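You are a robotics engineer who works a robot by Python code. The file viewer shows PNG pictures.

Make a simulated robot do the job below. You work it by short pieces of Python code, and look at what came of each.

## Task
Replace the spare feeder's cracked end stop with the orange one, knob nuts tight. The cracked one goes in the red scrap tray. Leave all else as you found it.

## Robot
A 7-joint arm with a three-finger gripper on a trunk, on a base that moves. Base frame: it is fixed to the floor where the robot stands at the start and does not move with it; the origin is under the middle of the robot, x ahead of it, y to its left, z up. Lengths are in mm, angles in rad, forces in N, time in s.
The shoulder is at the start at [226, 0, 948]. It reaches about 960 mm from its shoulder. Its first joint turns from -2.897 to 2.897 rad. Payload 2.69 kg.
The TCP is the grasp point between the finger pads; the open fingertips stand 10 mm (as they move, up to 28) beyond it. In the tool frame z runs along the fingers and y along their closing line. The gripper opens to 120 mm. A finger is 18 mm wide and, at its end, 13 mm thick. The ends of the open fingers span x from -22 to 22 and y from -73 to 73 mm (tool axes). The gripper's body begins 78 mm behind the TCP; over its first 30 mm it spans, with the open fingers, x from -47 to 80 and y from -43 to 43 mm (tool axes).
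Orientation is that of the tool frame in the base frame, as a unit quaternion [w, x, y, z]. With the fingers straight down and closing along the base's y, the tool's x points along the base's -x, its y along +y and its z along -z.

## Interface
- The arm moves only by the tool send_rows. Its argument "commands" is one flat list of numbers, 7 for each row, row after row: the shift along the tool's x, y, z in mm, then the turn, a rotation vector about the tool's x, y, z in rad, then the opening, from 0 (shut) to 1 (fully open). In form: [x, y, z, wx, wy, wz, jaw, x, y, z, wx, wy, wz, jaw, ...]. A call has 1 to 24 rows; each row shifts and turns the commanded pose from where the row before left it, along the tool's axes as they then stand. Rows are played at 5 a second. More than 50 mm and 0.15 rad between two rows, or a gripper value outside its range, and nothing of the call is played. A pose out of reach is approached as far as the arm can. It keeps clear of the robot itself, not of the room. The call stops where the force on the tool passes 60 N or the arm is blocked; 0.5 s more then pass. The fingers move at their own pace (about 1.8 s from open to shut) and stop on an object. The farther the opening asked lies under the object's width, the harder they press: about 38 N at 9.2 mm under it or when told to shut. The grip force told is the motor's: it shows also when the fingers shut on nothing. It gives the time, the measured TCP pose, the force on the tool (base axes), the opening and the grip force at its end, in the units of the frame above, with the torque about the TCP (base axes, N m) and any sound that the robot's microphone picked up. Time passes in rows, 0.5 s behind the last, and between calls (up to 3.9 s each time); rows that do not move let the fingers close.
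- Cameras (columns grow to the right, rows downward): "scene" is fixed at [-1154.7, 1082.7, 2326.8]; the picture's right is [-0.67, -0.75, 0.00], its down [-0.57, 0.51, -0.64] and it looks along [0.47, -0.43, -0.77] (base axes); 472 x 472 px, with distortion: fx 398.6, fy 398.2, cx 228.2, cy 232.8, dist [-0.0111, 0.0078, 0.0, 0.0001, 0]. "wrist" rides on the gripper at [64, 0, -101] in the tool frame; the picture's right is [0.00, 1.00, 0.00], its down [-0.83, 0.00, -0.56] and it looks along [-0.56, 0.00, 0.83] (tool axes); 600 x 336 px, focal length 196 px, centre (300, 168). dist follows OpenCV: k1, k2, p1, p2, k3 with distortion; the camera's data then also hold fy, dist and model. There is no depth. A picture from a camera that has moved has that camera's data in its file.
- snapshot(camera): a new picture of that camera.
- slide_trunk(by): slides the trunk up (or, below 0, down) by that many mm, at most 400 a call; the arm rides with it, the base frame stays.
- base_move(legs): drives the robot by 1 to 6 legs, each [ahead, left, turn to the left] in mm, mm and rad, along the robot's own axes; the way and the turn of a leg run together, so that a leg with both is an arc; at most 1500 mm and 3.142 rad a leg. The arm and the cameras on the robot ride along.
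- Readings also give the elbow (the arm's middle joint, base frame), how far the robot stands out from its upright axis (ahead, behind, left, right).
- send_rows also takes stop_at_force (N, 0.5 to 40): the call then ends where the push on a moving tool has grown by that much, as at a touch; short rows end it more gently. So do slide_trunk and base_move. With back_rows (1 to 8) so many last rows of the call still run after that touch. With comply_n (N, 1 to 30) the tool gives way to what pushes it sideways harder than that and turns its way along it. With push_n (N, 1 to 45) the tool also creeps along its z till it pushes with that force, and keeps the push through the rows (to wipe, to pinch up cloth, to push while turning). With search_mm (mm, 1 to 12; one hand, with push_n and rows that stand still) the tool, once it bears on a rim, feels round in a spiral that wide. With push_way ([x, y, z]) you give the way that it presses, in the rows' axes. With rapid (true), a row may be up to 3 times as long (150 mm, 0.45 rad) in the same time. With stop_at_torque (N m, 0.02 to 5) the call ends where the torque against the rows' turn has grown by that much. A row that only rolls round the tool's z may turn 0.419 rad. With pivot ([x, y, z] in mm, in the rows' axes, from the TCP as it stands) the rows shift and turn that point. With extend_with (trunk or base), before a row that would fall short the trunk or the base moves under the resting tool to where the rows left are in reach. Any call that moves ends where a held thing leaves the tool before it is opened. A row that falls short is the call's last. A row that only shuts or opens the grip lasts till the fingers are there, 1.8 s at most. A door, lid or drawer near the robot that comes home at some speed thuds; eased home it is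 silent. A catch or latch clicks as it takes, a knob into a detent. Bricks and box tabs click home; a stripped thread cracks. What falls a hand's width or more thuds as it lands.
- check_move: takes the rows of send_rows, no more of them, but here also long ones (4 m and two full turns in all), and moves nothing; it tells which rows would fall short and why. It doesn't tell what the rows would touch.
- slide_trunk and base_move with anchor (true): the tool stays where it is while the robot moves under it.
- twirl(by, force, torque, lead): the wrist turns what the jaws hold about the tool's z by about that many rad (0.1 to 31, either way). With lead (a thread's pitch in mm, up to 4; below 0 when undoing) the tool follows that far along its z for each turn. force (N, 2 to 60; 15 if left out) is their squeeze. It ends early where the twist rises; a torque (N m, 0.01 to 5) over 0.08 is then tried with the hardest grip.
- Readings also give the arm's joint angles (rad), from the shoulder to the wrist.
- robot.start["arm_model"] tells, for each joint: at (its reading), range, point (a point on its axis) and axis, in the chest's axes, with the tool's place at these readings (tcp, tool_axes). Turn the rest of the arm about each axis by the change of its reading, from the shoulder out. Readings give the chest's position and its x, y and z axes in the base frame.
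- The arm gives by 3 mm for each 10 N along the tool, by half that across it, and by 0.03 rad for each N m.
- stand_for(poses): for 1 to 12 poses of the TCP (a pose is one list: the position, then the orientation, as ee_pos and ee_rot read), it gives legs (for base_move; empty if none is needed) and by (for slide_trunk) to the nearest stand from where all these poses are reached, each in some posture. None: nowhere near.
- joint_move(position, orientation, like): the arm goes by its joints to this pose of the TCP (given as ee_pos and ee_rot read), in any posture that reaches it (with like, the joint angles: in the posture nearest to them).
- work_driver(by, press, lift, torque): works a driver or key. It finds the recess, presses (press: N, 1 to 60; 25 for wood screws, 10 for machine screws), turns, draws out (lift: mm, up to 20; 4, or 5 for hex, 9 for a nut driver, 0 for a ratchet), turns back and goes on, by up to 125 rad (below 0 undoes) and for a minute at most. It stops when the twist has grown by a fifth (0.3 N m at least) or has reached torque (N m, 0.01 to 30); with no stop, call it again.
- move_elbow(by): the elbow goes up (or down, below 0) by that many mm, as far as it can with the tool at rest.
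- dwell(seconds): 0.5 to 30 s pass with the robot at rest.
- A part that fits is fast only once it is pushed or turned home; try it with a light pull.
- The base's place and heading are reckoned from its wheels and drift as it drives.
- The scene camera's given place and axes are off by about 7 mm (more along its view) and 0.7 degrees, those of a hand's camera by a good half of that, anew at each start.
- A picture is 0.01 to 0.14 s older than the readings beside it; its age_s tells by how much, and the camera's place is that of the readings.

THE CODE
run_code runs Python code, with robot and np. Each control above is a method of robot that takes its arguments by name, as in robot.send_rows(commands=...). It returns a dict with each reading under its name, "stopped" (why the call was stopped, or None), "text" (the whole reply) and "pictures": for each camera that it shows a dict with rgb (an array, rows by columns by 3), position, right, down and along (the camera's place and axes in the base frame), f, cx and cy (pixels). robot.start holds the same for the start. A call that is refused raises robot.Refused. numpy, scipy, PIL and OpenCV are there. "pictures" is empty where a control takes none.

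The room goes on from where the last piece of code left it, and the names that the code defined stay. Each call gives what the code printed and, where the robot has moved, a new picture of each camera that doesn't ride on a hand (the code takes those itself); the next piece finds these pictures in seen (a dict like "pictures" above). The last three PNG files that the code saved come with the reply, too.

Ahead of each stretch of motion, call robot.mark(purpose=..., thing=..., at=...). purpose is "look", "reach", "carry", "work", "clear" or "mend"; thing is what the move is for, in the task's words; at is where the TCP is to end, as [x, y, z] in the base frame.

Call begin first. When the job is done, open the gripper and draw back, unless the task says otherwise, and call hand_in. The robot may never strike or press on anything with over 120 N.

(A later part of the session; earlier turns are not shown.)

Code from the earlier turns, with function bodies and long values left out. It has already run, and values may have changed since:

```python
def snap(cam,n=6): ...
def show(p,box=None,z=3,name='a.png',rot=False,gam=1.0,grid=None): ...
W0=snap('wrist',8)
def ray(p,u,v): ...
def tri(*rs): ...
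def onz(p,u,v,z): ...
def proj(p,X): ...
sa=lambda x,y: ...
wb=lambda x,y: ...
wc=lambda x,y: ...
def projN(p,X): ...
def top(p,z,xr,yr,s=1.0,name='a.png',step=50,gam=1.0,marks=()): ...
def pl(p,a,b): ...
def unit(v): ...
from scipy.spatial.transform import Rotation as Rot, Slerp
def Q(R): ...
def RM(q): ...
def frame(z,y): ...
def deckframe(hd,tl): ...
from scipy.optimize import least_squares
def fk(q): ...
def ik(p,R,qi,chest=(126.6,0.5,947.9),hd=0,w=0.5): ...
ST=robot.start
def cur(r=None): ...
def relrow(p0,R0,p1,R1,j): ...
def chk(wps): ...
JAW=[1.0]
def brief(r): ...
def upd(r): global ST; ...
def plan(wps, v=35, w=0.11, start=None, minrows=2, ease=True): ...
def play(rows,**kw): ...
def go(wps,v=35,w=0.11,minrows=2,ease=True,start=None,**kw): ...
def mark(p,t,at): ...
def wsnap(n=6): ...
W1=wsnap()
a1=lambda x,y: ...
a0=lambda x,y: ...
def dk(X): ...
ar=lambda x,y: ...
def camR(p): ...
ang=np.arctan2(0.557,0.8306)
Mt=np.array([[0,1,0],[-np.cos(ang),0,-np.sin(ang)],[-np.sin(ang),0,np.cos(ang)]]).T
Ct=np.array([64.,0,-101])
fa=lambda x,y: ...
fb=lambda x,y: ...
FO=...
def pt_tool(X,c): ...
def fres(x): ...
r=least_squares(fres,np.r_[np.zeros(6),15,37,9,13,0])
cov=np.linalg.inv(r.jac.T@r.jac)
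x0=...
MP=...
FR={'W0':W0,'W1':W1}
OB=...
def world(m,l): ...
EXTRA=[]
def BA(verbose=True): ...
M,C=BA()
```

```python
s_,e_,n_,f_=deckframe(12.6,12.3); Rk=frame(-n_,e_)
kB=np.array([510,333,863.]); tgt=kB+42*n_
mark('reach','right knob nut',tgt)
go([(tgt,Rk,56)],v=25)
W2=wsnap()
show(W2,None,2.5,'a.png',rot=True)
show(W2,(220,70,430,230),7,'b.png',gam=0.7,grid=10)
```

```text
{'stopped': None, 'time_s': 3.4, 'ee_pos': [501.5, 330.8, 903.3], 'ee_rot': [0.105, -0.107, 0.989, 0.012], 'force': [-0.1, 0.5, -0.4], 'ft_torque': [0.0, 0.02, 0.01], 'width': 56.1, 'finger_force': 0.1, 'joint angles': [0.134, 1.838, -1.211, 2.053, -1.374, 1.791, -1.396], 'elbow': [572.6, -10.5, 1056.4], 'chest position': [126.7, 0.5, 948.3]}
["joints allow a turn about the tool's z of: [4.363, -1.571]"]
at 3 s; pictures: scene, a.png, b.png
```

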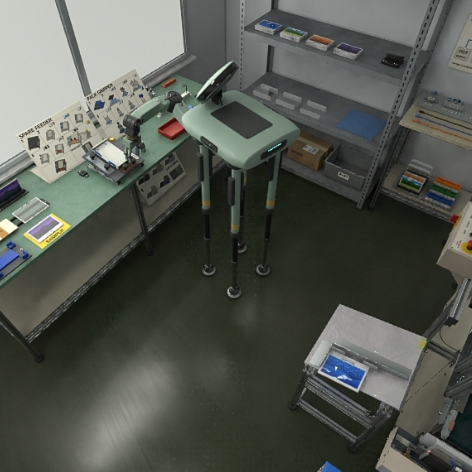

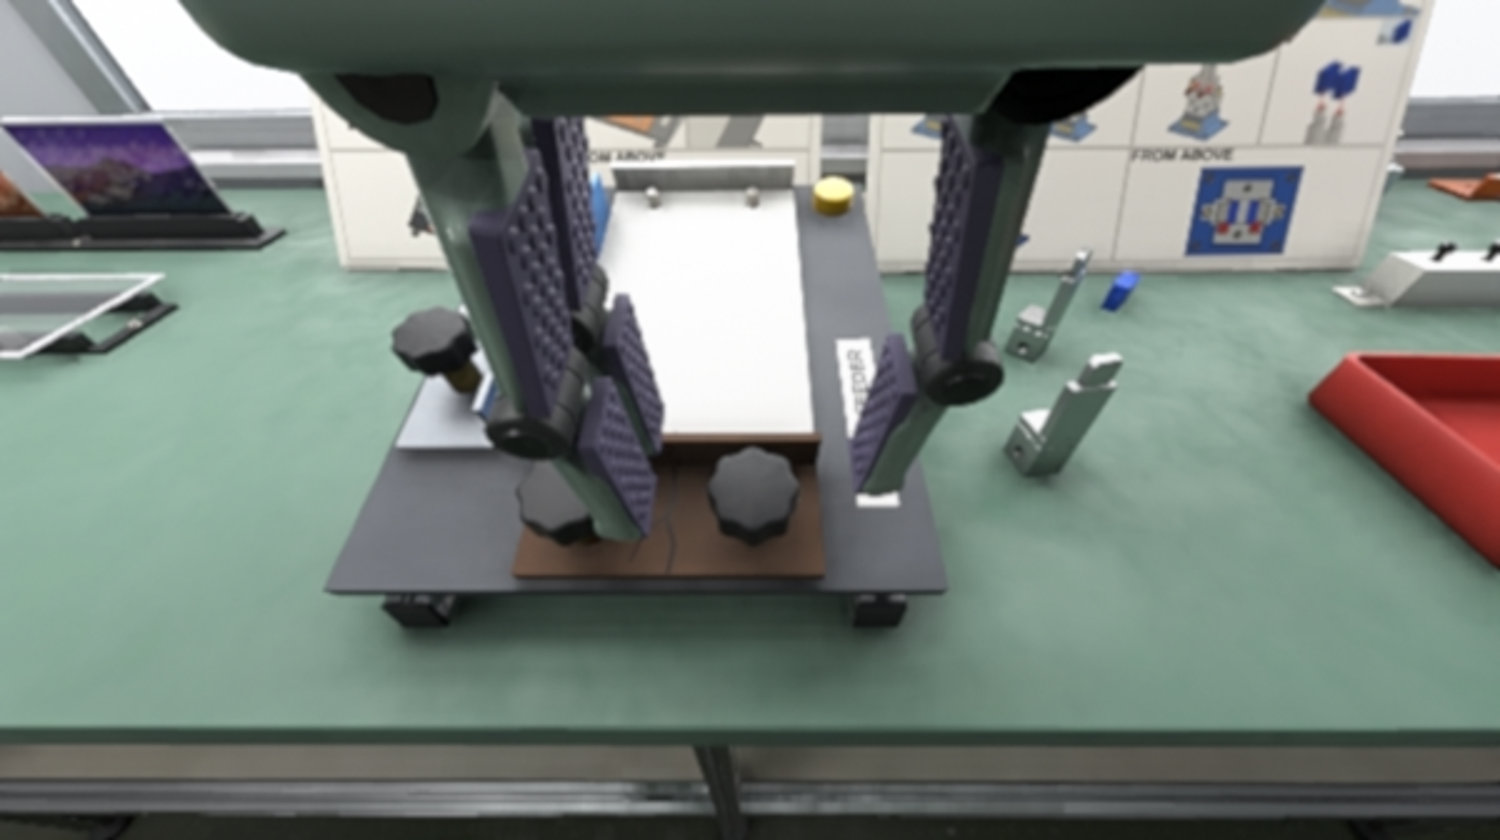

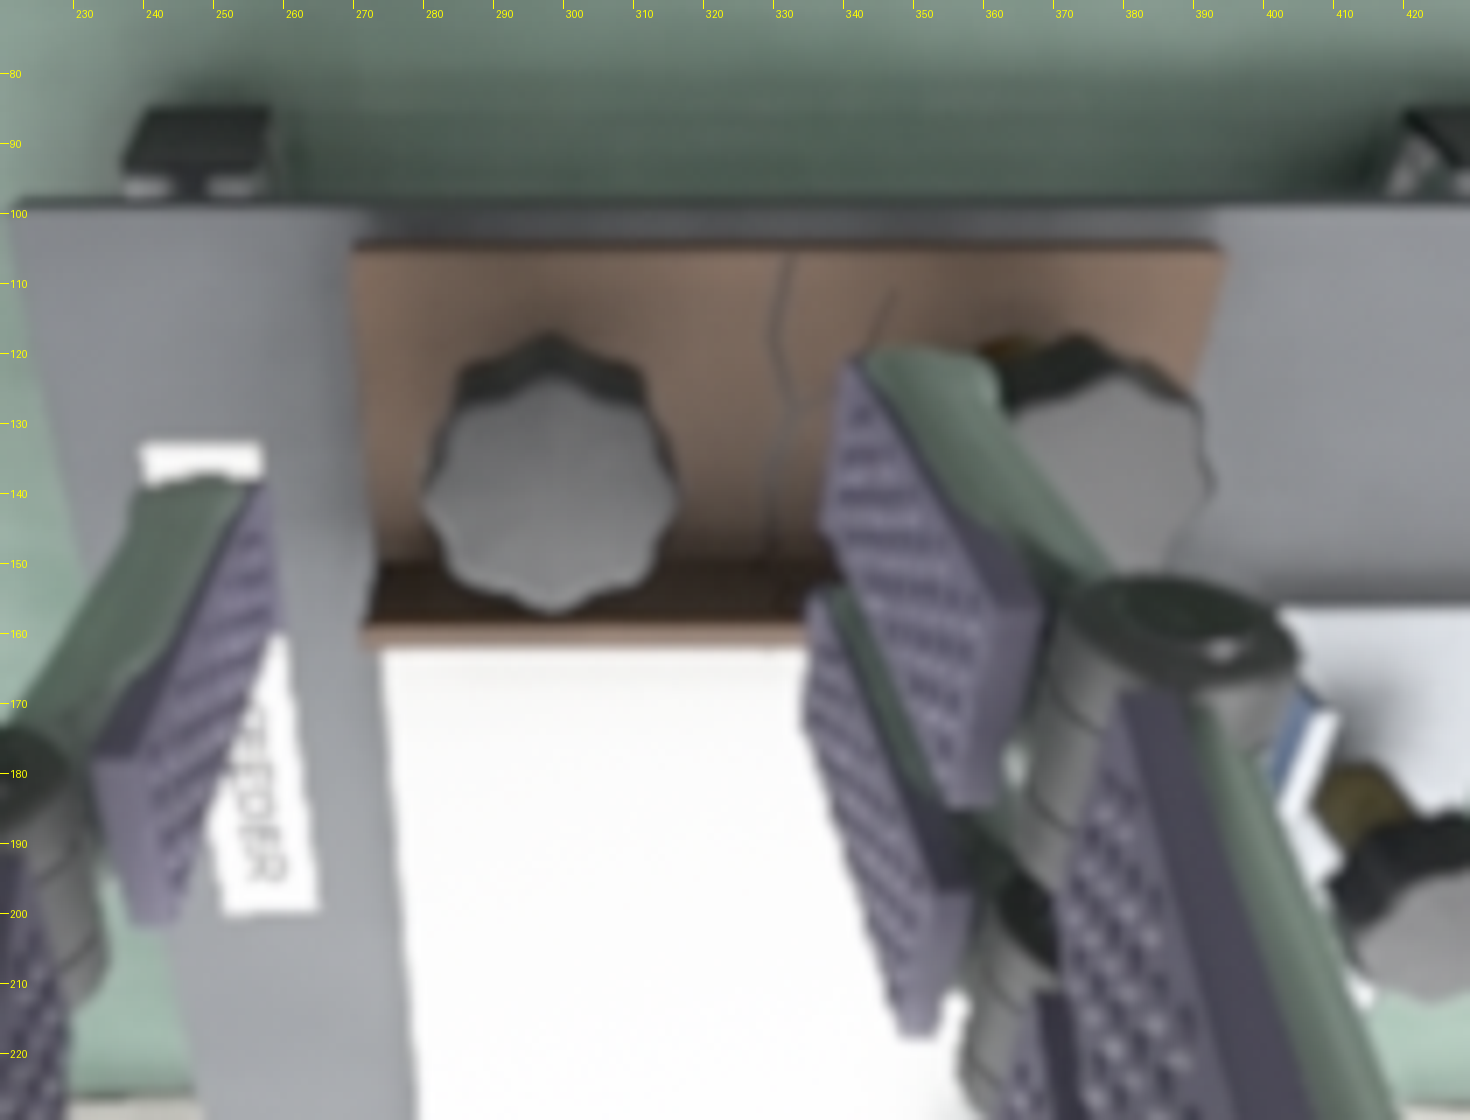

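```python
a2=lambda x,y:(220+x/7,70+y/7)
FR['W2']=W2
OB+=[('W2',k,a2(*v),sg) for k,v,sg in [('kB',(552,498),.3),('flR',(352,251),.5),('flL',(1228,251),.5),('wRf',(363,625),.5),('wRb',(362,647),.5),('wR0',(377,562),.5),('dFR',(10,208),.5),
   ('l1',(138,443),.4),('l2',(262,443),.4),('l3',(225,914),.4),('l4',(320,911),.4)]]+[('W2','dFL',ar(326,588),.7),('W2','sc1',ar(752,195),.6),('W2','sc2',ar(653,195),.6)]
FO2=[(-1,0,1,1,a2(267,480)),(-1,0,-1,1,a2(283,637)),(-1,0,1,0,a2(133,757)),(-1,0,-1,0,a2(177,925)),
    (1,1,1,1,a2(843,358)),(1,1,-1,1,a2(818,527)),(1,1,1,0,a2(1003,605)),(1,1,-1,0,a2(948,806)),
    (1,-1,1,1,a2(812,595)),(1,-1,-1,1,a2(798,722)),(1,-1,1,0,a2(938,892)),(1,-1,-1,0,a2(900,1038))]
M,C=BA()
x0.update(zt100=17,zt56=25,Lp=47,hw=9,hwb=9,cx=13,dw=0,dwb=0)
def fing(m,c):
    r=[]
    for F,w,zt in ((FO,99.7,m['zt100']),(FO2,56.1,m['zt56'])):
        for sy,fx,sx,tip,uv in F:
            r+=list((pt_tool([fx*m['cx']+sx*(m['hw'] if tip else m['hwb']),sy*(w/2+(m['dw'] if tip else m['dwb'])),zt-(0 if tip else m['Lp'])],c)-uv)/0.6)
    return np.r_[r,m['dw']/.7,m['dwb']/1.]
EXTRA=[fing]
M,C=BA()
for k in ('kB','kA'):
    X=world(M,MP[k](M)); print(k,X,W2['R'].T@(X-W2['tcp']))
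```

```text
ox=520.7(2.5) oy=337.3(2.4) oz=825.5(3.0) hd=12.6(0.3) tl=12.2(0.9) sp=61.7(0.8) hk=38.8(2.6) tf=4.7(1.3) sF=-18.4(1.1) eR=-25.6(0.4) eL=87.7(0.9) sW=26.9(1.4) hW=22.8(1.6) tW=3.4(0.6) dS=-22.0(1.2) dR=-70.1(0.8) dL=156.9(1.4) lS0=10.2(1.3) lS1=101.8(2.1) lE0=-59.1(0.6) lE1=-41.5(0.5) scS=216.4(2.8) scE0=0.2(0.8) scE1=62.4(1.0) scH=8.7(3.5)
cam [3.2483, 1.5015, -1.7159, -0.0042, 0.0098, -0.0005] [2.1944, 2.3257, 2.3023, 0.0037, 0.0035, 0.0045] cost 39.29397314456368 86
big []
ox=520.4(1.7) oy=335.6(0.6) oz=824.7(2.8) hd=12.7(0.2) tl=12.4(0.8) sp=61.9(0.8) hk=38.6(2.6) tf=4.7(1.3) sF=-18.6(1.1) eR=-25.7(0.4) eL=88.0(0.8) sW=26.9(1.4) hW=22.8(1.6) tW=3.4(0.6) dS=-22.2(1.2) dR=-70.3(0.7) dL=157.3(1.3) lS0=10.1(1.3) lS1=101.9(2.1) lE0=-59.3(0.6) lE1=-41.7(0.5) scS=216.8(2.8) scE0=0.1(0.7) scE1=62.5(0.9) scH=8.6(3.5) zt100=13.8(2.3) zt56=22.4(2.3) Lp=45.5(0.5) hw=8.9(0.1) hwb=8.7(0.1) cx=12.9(0.1) dw=-0.1(0.3) dwb=1.9(0.3)
cam [4.9576, -0.3721, -1.512, -0.0066, 0.011, -0.0026] [0.516, 0.3371, 2.2271, 0.0031, 0.0025, 0.0016] cost 77.7860667906966 86
big []
kB [512.3 333.8 862.5] [-2.3  0.6 42.3]
kA [498.6 394.2 862.5] [-1.9 62.5 42.3]
at 3 s; pictures: none, as the robot has not moved
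```

```python
EXTRA=[fing,lambda m,c:[(m['zt56']-25.7)/.5,(m['zt100']-17)/.7]]
M,C=BA()
s_,e_,n_,f_=deckframe(M['hd'],M['tl']); Rk=frame(-n_,e_)
kB=world(M,MP['kB'](M)); kA=world(M,MP['kA'](M)); print(kB,kA,W2['R'].T@(kB-W2['tcp']))
gB=kB+16.5*n_
mark('reach','right knob nut',gB)
go([(kB+34*n_,Rk,48),(gB,Rk,42)],v=12,stop_at_force=8)
W3=wsnap()
show(W3,(220,70,430,230),7,'b.png',gam=0.7,grid=10)
```

```text
ox=520.8(1.6) oy=335.7(0.6) oz=821.8(1.8) hd=12.7(0.2) tl=12.5(0.8) sp=61.9(0.8) hk=38.8(2.6) tf=4.7(1.3) sF=-18.6(1.1) eR=-25.7(0.4) eL=88.0(0.8) sW=26.9(1.4) hW=22.9(1.6) tW=3.4(0.6) dS=-22.2(1.2) dR=-70.4(0.7) dL=157.4(1.3) lS0=10.1(1.3) lS1=102.0(2.1) lE0=-59.3(0.6) lE1=-41.7(0.5) scS=217.2(2.8) scE0=0.1(0.7) scE1=62.6(0.9) scH=8.5(3.5) zt100=16.9(0.4) zt56=25.6(0.4) Lp=45.7(0.4) hw=8.9(0.1) hwb=8.7(0.1) cx=12.9(0.1) dw=0.0(0.3) dwb=2.0(0.3)
cam [5.2238, -0.3825, 1.2927, -0.0071, 0.011, -0.0025] [0.4775, 0.3383, 0.9585, 0.0031, 0.0025, 0.0016] cost 79.72649059965417 86
big []
[512.6 333.9 859.7] [499.  394.3 859.7] [-2.1  0.6 45.1]
{'stopped': None, 'time_s': 5.4, 'ee_pos': [510.2, 333.6, 877.3], 'ee_rot': [0.109, -0.113, 0.988, 0.011], 'force': [0.1, 0.1, 0.6], 'ft_torque': [0.01, -0.01, 0.01], 'width': 42.5, 'finger_force': 0.1, 'joint angles': [0.143, 1.829, -1.276, 2.068, -1.419, 1.738, -1.414], 'elbow': [575.4, -18.2, 1049.3], 'chest position': [125.7, 0.2, 947.6]}
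["joints allow a turn about the tool's z of: [4.363, -1.571]"]
at 5 s; pictures: scene, b.png
```

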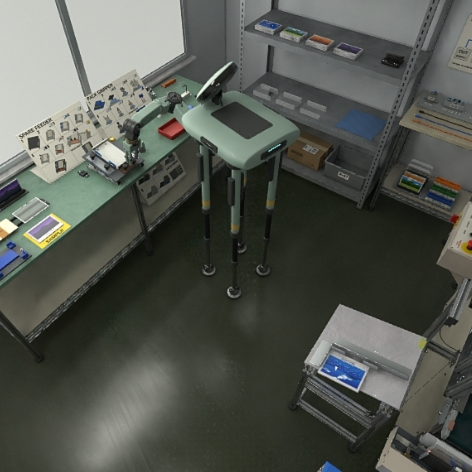

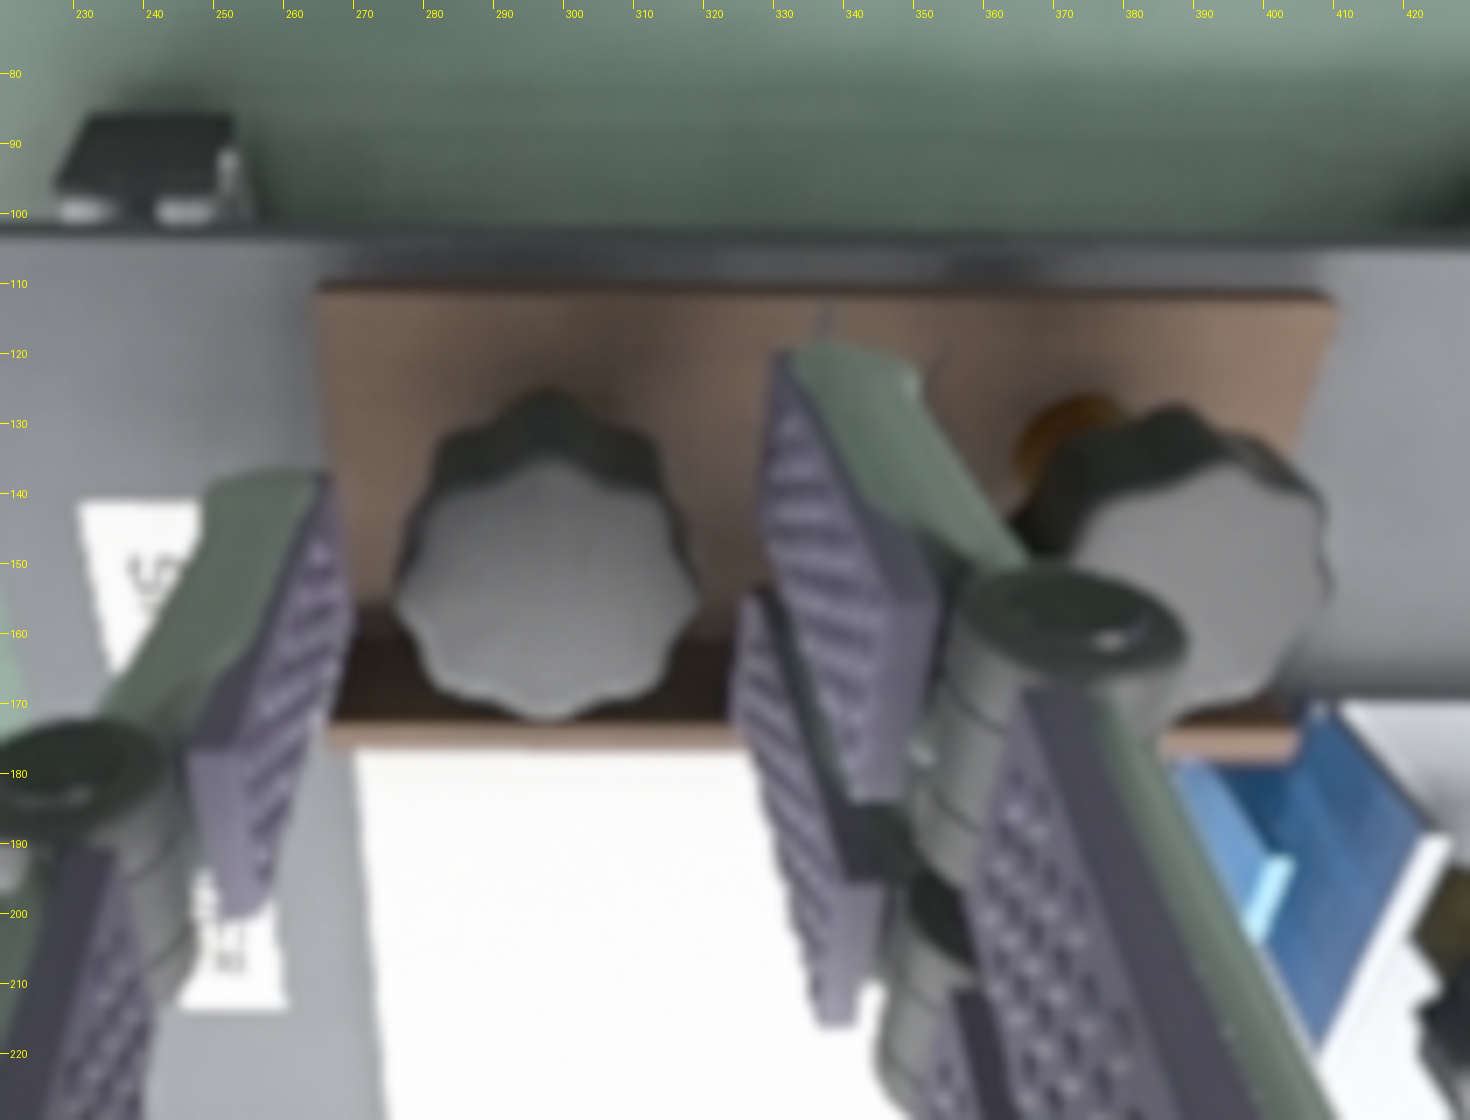

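```python
FR['W3']=W3
OB+=[('W3',k,a2(*v),sg) for k,v,sg in [('kB',(547,600),.3),('flR',(315,294),.5),('flL',(1339,301),.5),('l1',(77,501),.4),('l3',(178,1008),.5),('l4',(288,1008),.4)]]
MP['wLb']=lambda m:(m['sW']+m['tW'],m['eL'],m['hW'])
OB+=[('W3','wLb',a2(1297,760),.5)]
M,C=BA()
s_,e_,n_,f_=deckframe(M['hd'],M['tl']); Rk=frame(-n_,e_)
kB=world(M,MP['kB'](M)); kA=world(M,MP['kA'](M)); print(kB,kA,W3['R'].T@(kB-W3['tcp']), np.degrees(Rot.from_matrix(W3['R'].T@Rk).as_rotvec()))
print(ST['text'])
```

```text
ox=520.4(1.4) oy=335.6(0.5) oz=822.2(1.5) hd=12.8(0.2) tl=13.4(0.6) sp=61.0(0.6) hk=41.8(1.8) tf=6.4(1.2) sF=-18.2(0.8) eR=-25.4(0.3) eL=87.5(0.7) sW=26.0(0.9) hW=26.8(1.2) tW=3.1(0.5) dS=-21.5(0.8) dR=-70.4(0.6) dL=157.4(1.1) lS0=10.5(0.9) lS1=100.9(1.5) lE0=-59.0(0.5) lE1=-41.5(0.4) scS=216.8(2.6) scE0=-0.2(0.7) scE1=62.0(0.9) scH=5.6(2.8) zt100=16.9(0.4) zt56=25.6(0.4) Lp=45.6(0.4) hw=8.9(0.1) hwb=8.7(0.1) cx=12.9(0.1) dw=0.0(0.3) dwb=2.0(0.3)
cam [5.3246, -0.311, 1.4044, -0.0082, 0.0105, -0.0027] [0.4639, 0.319, 0.9483, 0.0029, 0.0024, 0.0016] cost 99.61397399637187 100
big []
[510.9 333.4 862.8] [497.4 392.9 862.8] [ 2.5 -0.3 14.3] [-0.1 -0.9  0.2]
time_s: 5.4
ee_pos: [510.2, 333.6, 877.3]
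ee_rot: [0.109, -0.113, 0.988, 0.011]
force: [0.1, 0.1, 0.6]
ft_torque: [0.01, -0.01, 0.01]
width: 42.5
finger_force: 0.1
joint angles: [0.143, 1.829, -1.276, 2.068, -1.419, 1.738, -1.414]
elbow: [575.4, -18.2, 1049.3]
joints allow a turn about the tool's z of: [4.363, -1.571]
trunk travel left (down, up): [-525.0, 88.0]
robot x, y, heading: [1.2, -0.7, 0.003]
stands out: [645.0, 306.0, 376.0, 306.0]
chest position: [125.7, 0.2, 947.6]
chest axes: [[1.0, 0.0, 0.0], [0.0, 1.0, 0.0], [0.0, 0.0, 1.0]]
at 5 s; pictures: none, as the robot has not moved
```

```python
r=robot.snapshot(camera='wrist'); print(r.keys()); print(r['text'])
for k,p in FR.items():
    Rc=camR(p)@Mt.T; U,_,Vt=np.linalg.svd(Rc); Rc=U@Vt; t=p['position']-Rc@Ct
    print(k,(p['R'].T@(t-p['tcp'])),np.degrees(Rot.from_matrix(p['R'].T@Rc).as_rotvec()).round(2).tolist())
def fixpose(p):
    Rc=camR(p)@Mt.T; U,_,Vt=np.linalg.svd(Rc); Rc=U@Vt; p['R2']=Rc; p['tcp2']=p['position']-Rc@Ct
# knob size as a depth cue
for nme,p,l,rr in [('W1',W1,a1(487,418),a1(709,414)),('W2',W2,a2(422,500),a2(682,498)),('W3',W3,a2(393,600),a2(702,600))]:
    X=p['R'].T@(kB-p['tcp']); d=(Mt@Rot.from_rotvec(C[3:]).as_matrix()).T@(X-Ct-C[:3]); print(nme,d[2],(rr[0]-l[0])*d[2]/196.2)
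show(W3,(255,110,345,190),14,'b.png',gam=0.6,grid=10)
```

```text
dict_keys(['stopped', 'text', 'taken', 'pictures'])
taken
W0 [-0.1  0.5  1.1] [-0.01, -0.0, -0.23]
W1 [ 0.5 -0.6 -0.1] [0.11, 0.1, -0.16]
W2 [ 1.4 -0.5  0.4] [-0.11, 0.25, -0.3]
W3 [ 2.3 -0.4  0.9] [0.12, 0.03, -0.2]
W1 209.49264682752585 29.630076195024685
W2 156.30524515345192 29.59033328957152
W3 131.70911835092735 29.633113128321337
at 5 s; pictures: b.png
```

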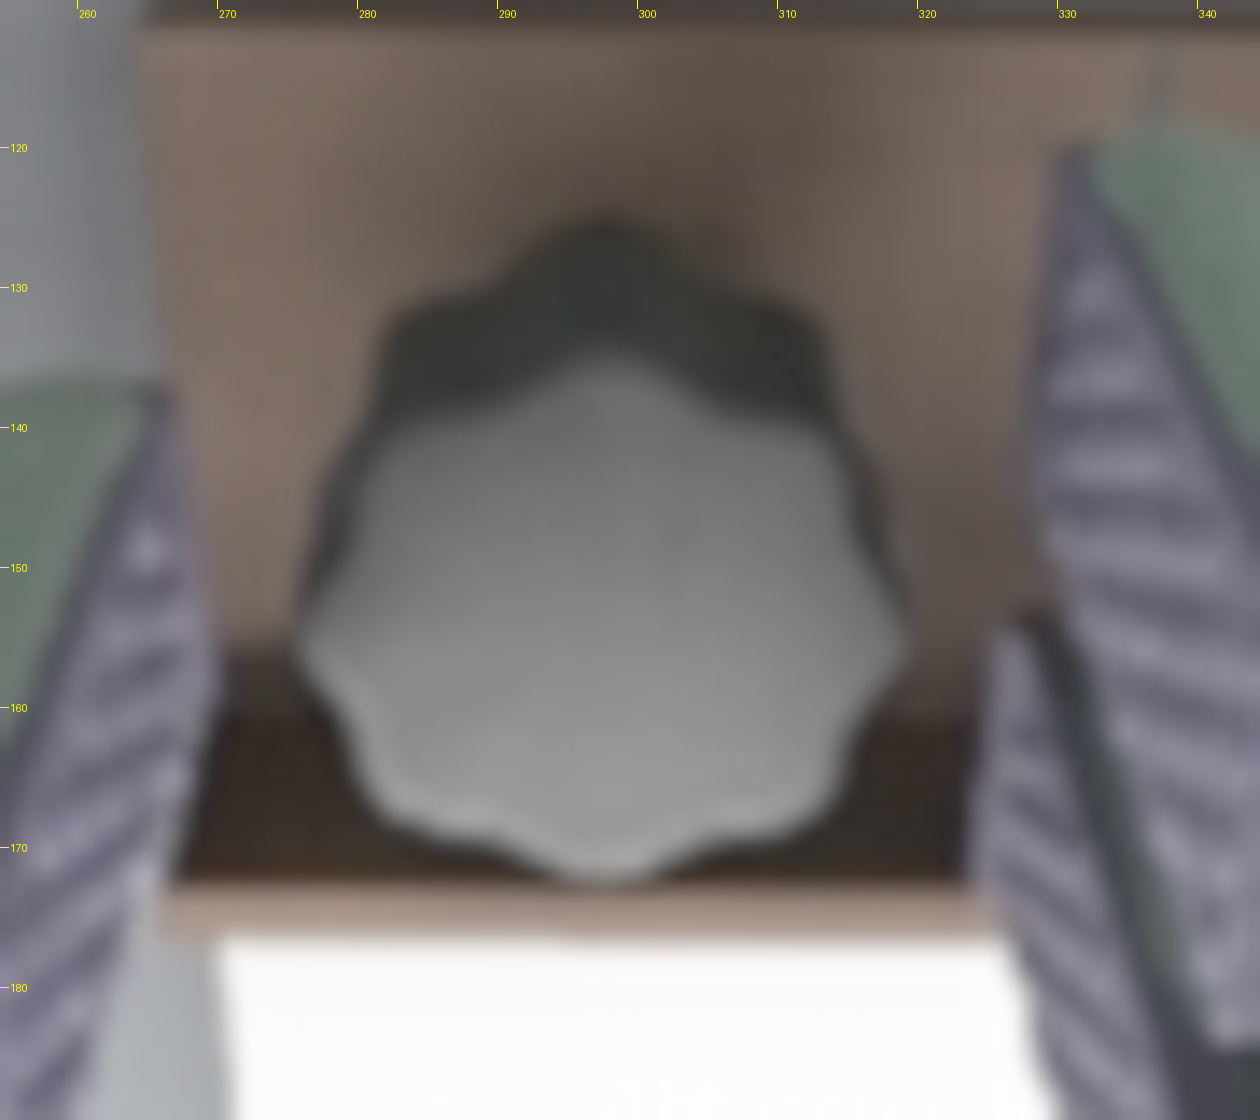

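```python
def usepose(p):
    fixpose(p); p['tcp_r'],p['R_r']=p.get('tcp'),p.get('R'); p['tcp'],p['R']=p['tcp2'],p['R2']
for p in FR.values(): usepose(p)
def wsnap(n=6):
    p=snap('wrist',n); p['tcp'],p['R']=cur(); p['width']=ST['width']; usepose(p); return p
M,C=BA()
s_,e_,n_,f_=deckframe(M['hd'],M['tl']); Rk=frame(-n_,e_)
kB=world(M,MP['kB'](M)); kA=world(M,MP['kA'](M)); print(kB,kA,W3['R'].T@(kB-W3['tcp']), np.degrees(Rot.from_matrix(W3['R'].T@Rk).as_rotvec()))
print(W3['tcp'],gB)
```

```text
ox=519.3(1.3) oy=334.9(0.5) oz=821.4(1.5) hd=13.0(0.2) tl=13.2(0.6) sp=61.2(0.6) hk=41.0(1.8) tf=5.9(1.2) sF=-18.5(0.8) eR=-25.6(0.3) eL=87.5(0.7) sW=25.8(0.9) hW=26.3(1.2) tW=3.0(0.5) dS=-21.9(0.8) dR=-70.6(0.6) dL=157.1(1.1) lS0=10.1(0.9) lS1=100.4(1.5) lE0=-59.2(0.5) lE1=-41.7(0.4) scS=216.8(2.7) scE0=-0.5(0.7) scE1=61.8(0.9) scH=4.8(2.9) zt100=16.9(0.4) zt56=25.6(0.4) Lp=45.7(0.4) hw=8.9(0.1) hwb=8.7(0.1) cx=12.9(0.1) dw=0.0(0.3) dwb=1.9(0.3)
cam [4.9078, 0.0242, 1.2031, -0.0047, 0.0079, -0.0024] [0.4622, 0.3189, 0.9494, 0.0029, 0.0024, 0.0016] cost 87.86848381467638 100
big []
[510.2 332.8 861.3] [496.4 392.5 861.3] [ 1.4 -0.2 14.7] [-0.3 -0.6  0.2]
[508.3 332.7 875.9] [509.1 333.1 875.8]
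at 5 s; pictures: none, as the robot has not moved
```

```python
gB=kB+16.5*n_
mark('work','right knob nut',gB)
play([[1.4,-0.2,-1.8,-0.003,-0.008,0,36/120]])
r=robot.twirl(by=-6.28,force=20,torque=1.5,lead=-1.0); upd(r); JAW[0]=r['width']/120
W4=wsnap()
print(W4['tcp'],W4['R'].T@(kB-W4['tcp']))
show(W4,(220,70,430,230),7,'b.png',gam=0.7,grid=10)
```

```text
{'stopped': None, 'time_s': 5.9, 'ee_pos': [507.6, 333.2, 877.8], 'ee_rot': [0.113, -0.112, 0.987, 0.012], 'force': [-0.8, 0.9, -0.7], 'ft_torque': [-0.02, 0.01, 0.03], 'width': 36.3, 'finger_force': 0.0, 'joint angles': [0.147, 1.831, -1.272, 2.075, -1.421, 1.737, -1.407], 'elbow': [572.5, -16.4, 1049.8], 'chest position': [125.7, 0.2, 947.6]}
["joints allow a turn about the tool's z of: [4.363, -1.571]"]
{'stopped': None, 'time_s': 37.4, 'ee_pos': [506.6, 331.5, 878.1], 'ee_rot': [0.113, -0.109, 0.987, 0.018], 'force': [-0.6, 0.1, -0.6], 'ft_torque': [0.01, 0.02, -0.02], 'width': 41.5, 'finger_force': 0.0, 'joint angles': [0.178, 1.904, -1.304, 2.089, -1.379, 1.653, -1.412], 'elbow': [565.5, -26.9, 1071.1], 'chest position': [125.7, 0.2, 947.6]}
['mean force: [-0.04, 0.12, -0.09]', 'fingers rolled: -6.283', 'strokes: 3']
[504.8 331.1 877.9] [-1.8  0.3 17.5]
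at 37 s; pictures: scene, b.png
```

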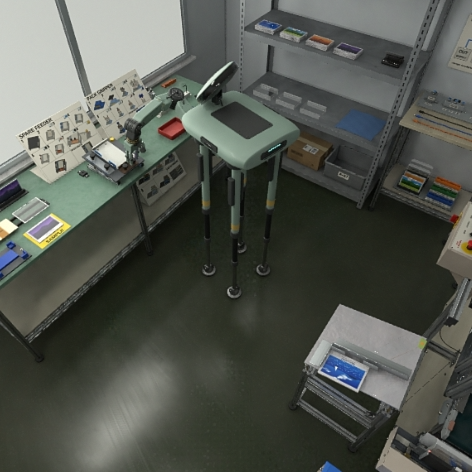

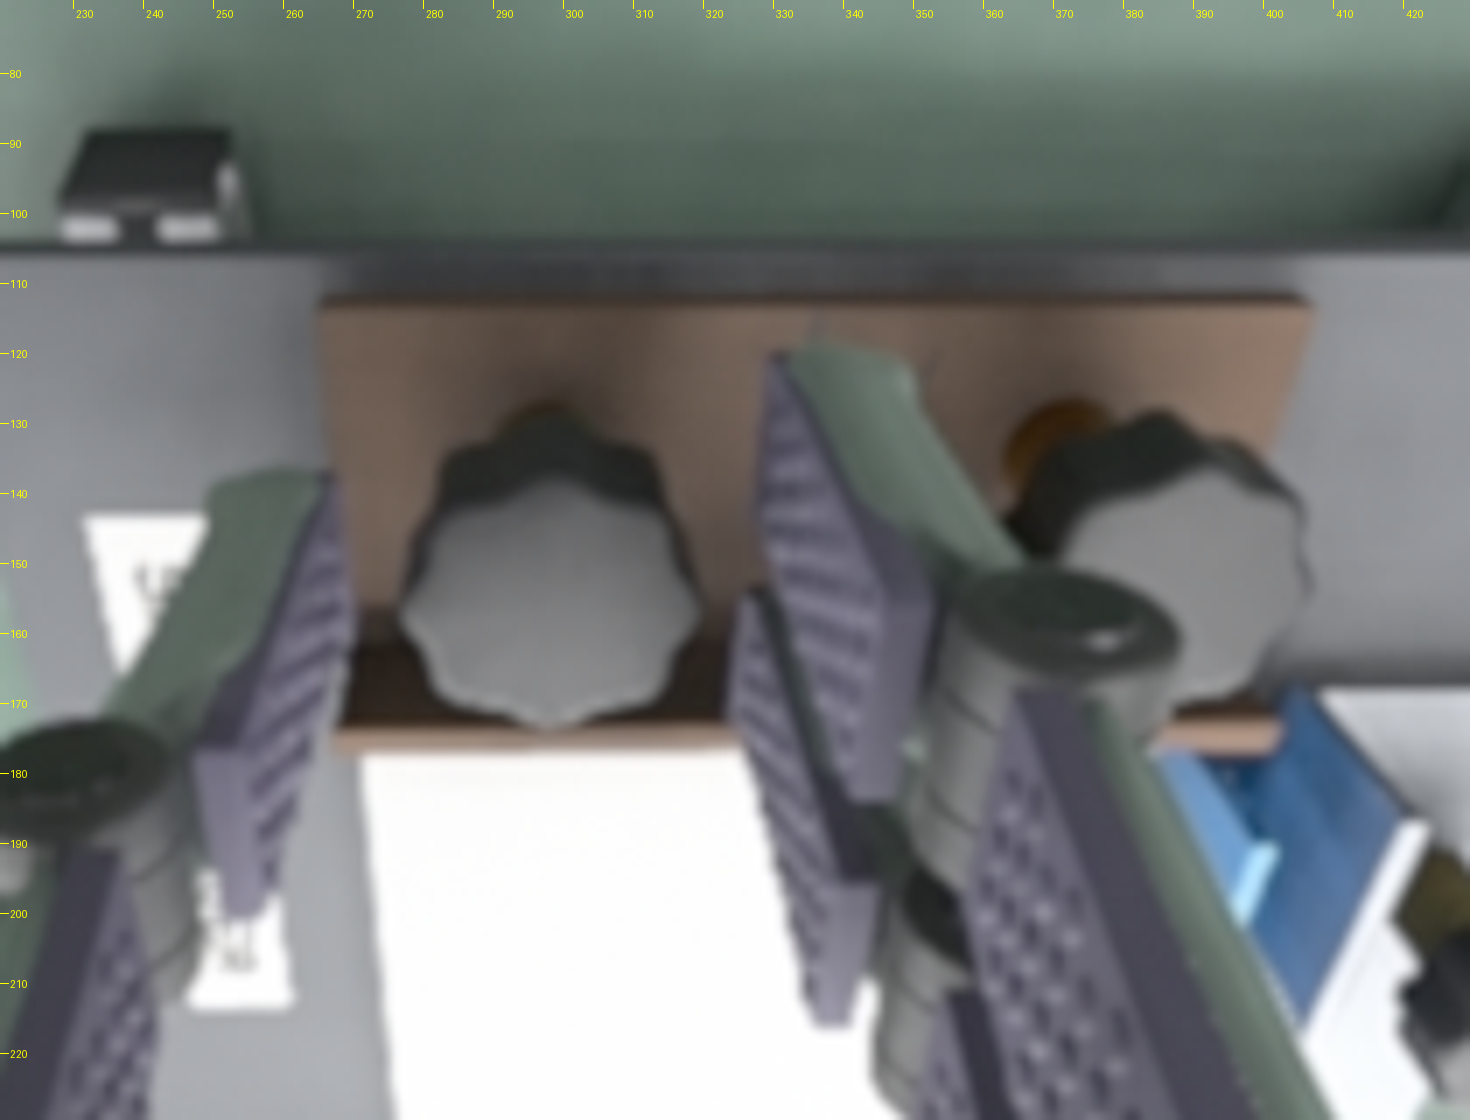

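```python
def campose(p,c=None):
    c=C if c is None else c
    Rc=p['R']@Mt@Rot.from_rotvec(c[3:]).as_matrix()
    q=dict(p); q['position']=p['tcp']+p['R']@(Ct+c[:3]); q['right'],q['down'],q['along']=Rc.T; return q
def pnp(p,obs):
    # tool pose relative to the feeder model from known points
    def f(d):
        Rt=p['R']@Rot.from_rotvec(d[3:]).as_matrix()
        return np.r_[np.concatenate([(pt_tool(Rt.T@(world(M,MP[k](M))-p['tcp']-d[:3]),C)-uv)/.4 for k,uv in obs]),d[:3]/3,d[3:]/.002]
    r=least_squares(f,np.zeros(6)); q=dict(p); q['tcp']=p['tcp']+r.x[:3]; q['R']=p['R']@Rot.from_rotvec(r.x[3:]).as_matrix(); print('pnp',r.x[:3],np.degrees(r.x[3:]),(r.fun[:-6]*.4)); return q
q4=pnp(W4,[(k,a2(*v)) for k,v in [('flR',(318,308)),('flL',(1317,308)),('l1',(82,514)),('l3',(186,1007)),('l4',(294,1006)),('wLb',(1280,753))]])
print(q4['R'].T@(kB-q4['tcp']))
for h in (0,1,2,3): print(h,(pt_tool(q4['R'].T@(kB+h*n_-q4['tcp']),C)-[220,70])*7)
show(W4,(255,110,345,190),14,'b.png',gam=0.6,grid=10)
```

```text
pnp [ 0.8  0.4 -0.5] [ 0.1 -0.  -0.1] [ 0.2  0.1  0.3 -0.1 -0.1  0.1  0.1  0.3 -0.   0.3 -0.5 -0.5]
[-1.   0.2 16.8]
0 [550.8 610.1]
1 [550.9 615.4]
2 [551.  620.7]
3 [551.1 626.1]
at 37 s; pictures: b.png
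```

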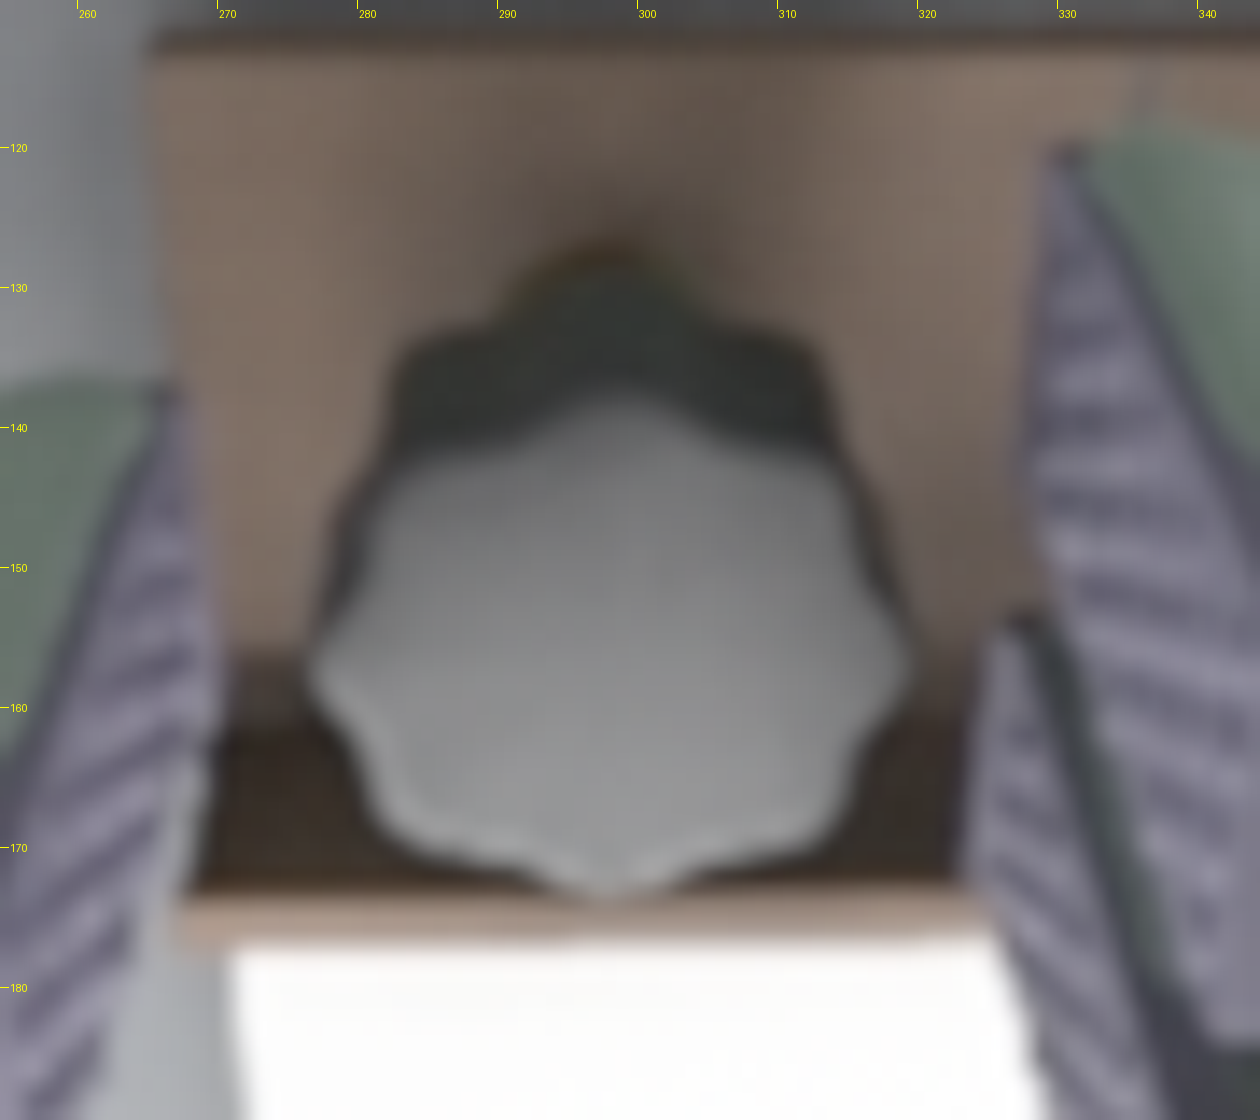

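```python
mark('work','right knob nut',gB+5*n_)
r=robot.twirl(by=-31,force=20,torque=1.5,lead=-1.0); upd(r); JAW[0]=r['width']/120
W5=wsnap()
print(W5['tcp'],W5['R'].T@(kB-W5['tcp']))
show(W5,None,2.5,'a.png',rot=True)
show(W5,(220,70,430,230),7,'b.png',gam=0.7,grid=10)
```

```text
{'stopped': None, 'time_s': 106.5, 'ee_pos': [507.7, 332.7, 881.2], 'ee_rot': [0.096, -0.659, 0.745, -0.04], 'force': [0.4, -0.7, 0.2], 'ft_torque': [-0.03, -0.02, 0.0], 'width': 41.5, 'finger_force': 0.0, 'joint angles': [0.173, 1.866, -1.278, 2.073, -1.381, 1.684, -2.646], 'elbow': [567.5, -26.2, 1059.9], 'chest position': [125.7, 0.2, 947.6]}
['mean force: [-0.22, -0.12, -0.04]', 'fingers rolled: -16.93', 'strokes: 6']
[506.7 331.6 879.7] [ 0.   0.3 18.8]
at 107 s; pictures: scene, a.png, b.png
```

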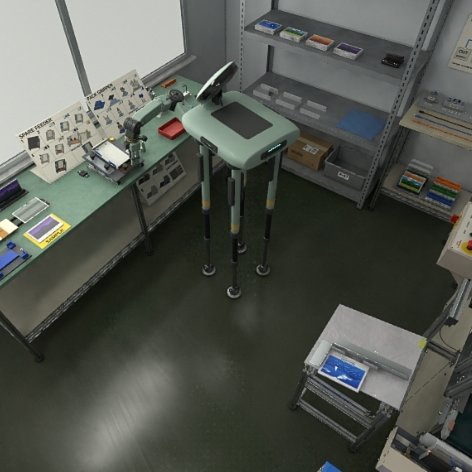

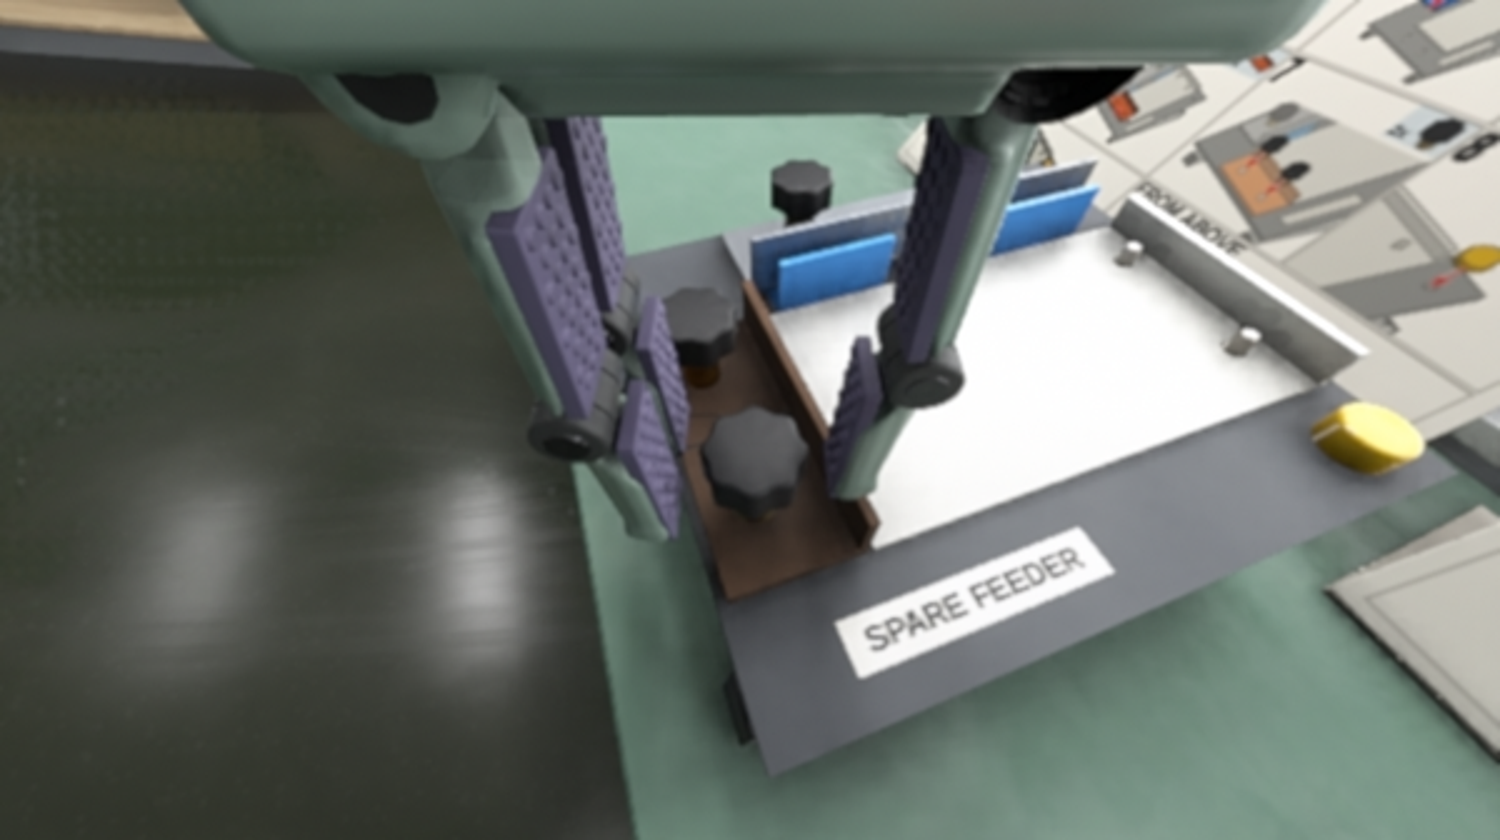

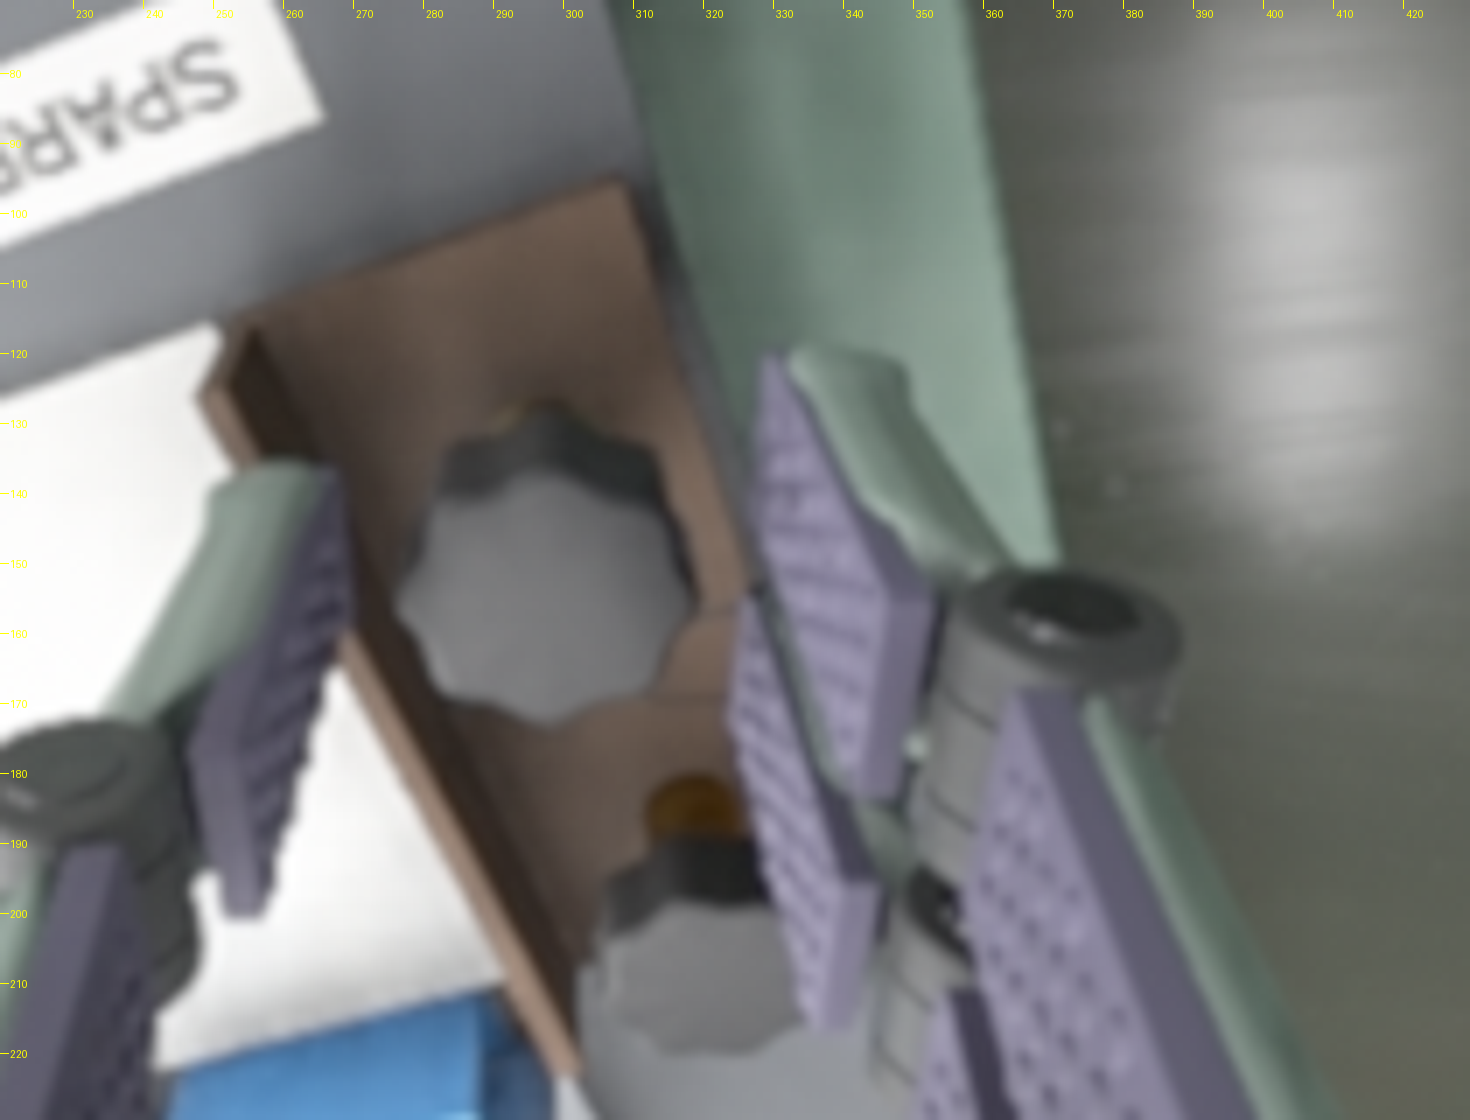

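```python
FR['W5']=W5; FR['W4']=W4
x0['up5']=3.7; MP['kB5']=lambda m:(0,0,m['hk']+m['up5'])
OB+=[('W4',k,a2(*v),.5) for k,v in [('flR',(318,308)),('flL',(1317,308)),('l1',(82,514)),('l3',(186,1007)),('l4',(294,1006)),('wLb',(1280,753))]]
OB+=[('W5',k,a2(*v),sg) for k,v,sg in [('flR',(624,177),.6),('wRf',(217,393),.6),('wRb',(195,400),.6),('wR0',(250,315),.7),('wLb',(560,1076),.7),('l2',(327,119),.4),('kB5',(548,602),.3)]]
OB+=[('W5',k,ar(*v),.7) for k,v in [('l1',(860,680)),('l3',(1116,571)),('l4',(1080,527)),('dFR',(771,776)),('sc1',(1249,334)),('sc2',(1134,246))]]
M,C=BA()
s_,e_,n_,f_=deckframe(M['hd'],M['tl']); Rk=frame(-n_,e_)
kB=world(M,MP['kB'](M)); kA=world(M,MP['kA'](M)); print(kB,kA,W5['R'].T@(kB-W5['tcp']), np.degrees(Rot.from_matrix(W5['R'].T@Rk).as_rotvec()))
r=robot.twirl(by=-31,force=20,torque=1.5,lead=-1.0); upd(r); JAW[0]=r['width']/120
W6=wsnap()
print(W6['tcp'],W6['R'].T@(kB-W6['tcp']))
show(W6,None,2.5,'a.png',rot=True)
show(W6,(220,70,430,230),7,'b.png',gam=0.7,grid=10)
```

```text
ox=519.5(0.7) oy=335.1(0.4) oz=821.8(1.0) hd=13.0(0.1) tl=13.1(0.4) sp=61.5(0.4) hk=39.7(0.8) tf=4.8(0.7) sF=-18.7(0.4) eR=-25.7(0.2) eL=88.0(0.6) sW=25.9(0.4) hW=25.6(0.7) tW=2.9(0.4) dS=-22.3(0.4) dR=-70.5(0.5) dL=157.1(0.9) lS0=9.6(0.4) lS1=99.8(1.0) lE0=-58.9(0.4) lE1=-41.6(0.3) scS=212.8(1.7) scE0=-0.1(0.6) scE1=61.3(0.8) scH=8.3(1.9) zt100=16.9(0.4) zt56=25.6(0.4) Lp=45.7(0.4) hw=8.9(0.1) hwb=8.7(0.1) cx=12.9(0.1) dw=0.0(0.2) dwb=2.0(0.2) up5=2.6(0.8)
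cam [4.9621, -0.1305, 1.2494, -0.0052, 0.0091, -0.0022] [0.4317, 0.2859, 0.772, 0.0022, 0.0021, 0.0015] cost 114.68911896528786 138
big []
[510.7 333.1 860.5] [496.9 393.  860.5] [-0.2 -0.1 19.7] [ 1.6 -0.3 70. ]
{'stopped': 'it has come off its thread and is still held', 'time_s': 122.3, 'ee_pos': [506.5, 330.8, 885.0], 'ee_rot': [0.096, -0.659, 0.745, -0.04], 'force': [0.9, 0.4, -0.8], 'ft_torque': [-0.01, 0.02, 0.01], 'width': 28.0, 'finger_force': 38.2, 'joint angles': [0.175, 1.868, -1.265, 2.072, -1.374, 1.695, -2.644], 'elbow': [568.2, -28.9, 1062.1], 'chest position': [125.7, 0.2, 947.6]}
['fingers rolled: -3.142', 'strokes: 2', 'stopped: it has come off its thread and is still held']
[506.4 330.9 885. ] [-0.4  0.7 25. ]
at 122 s; pictures: scene, a.png, b.png
```

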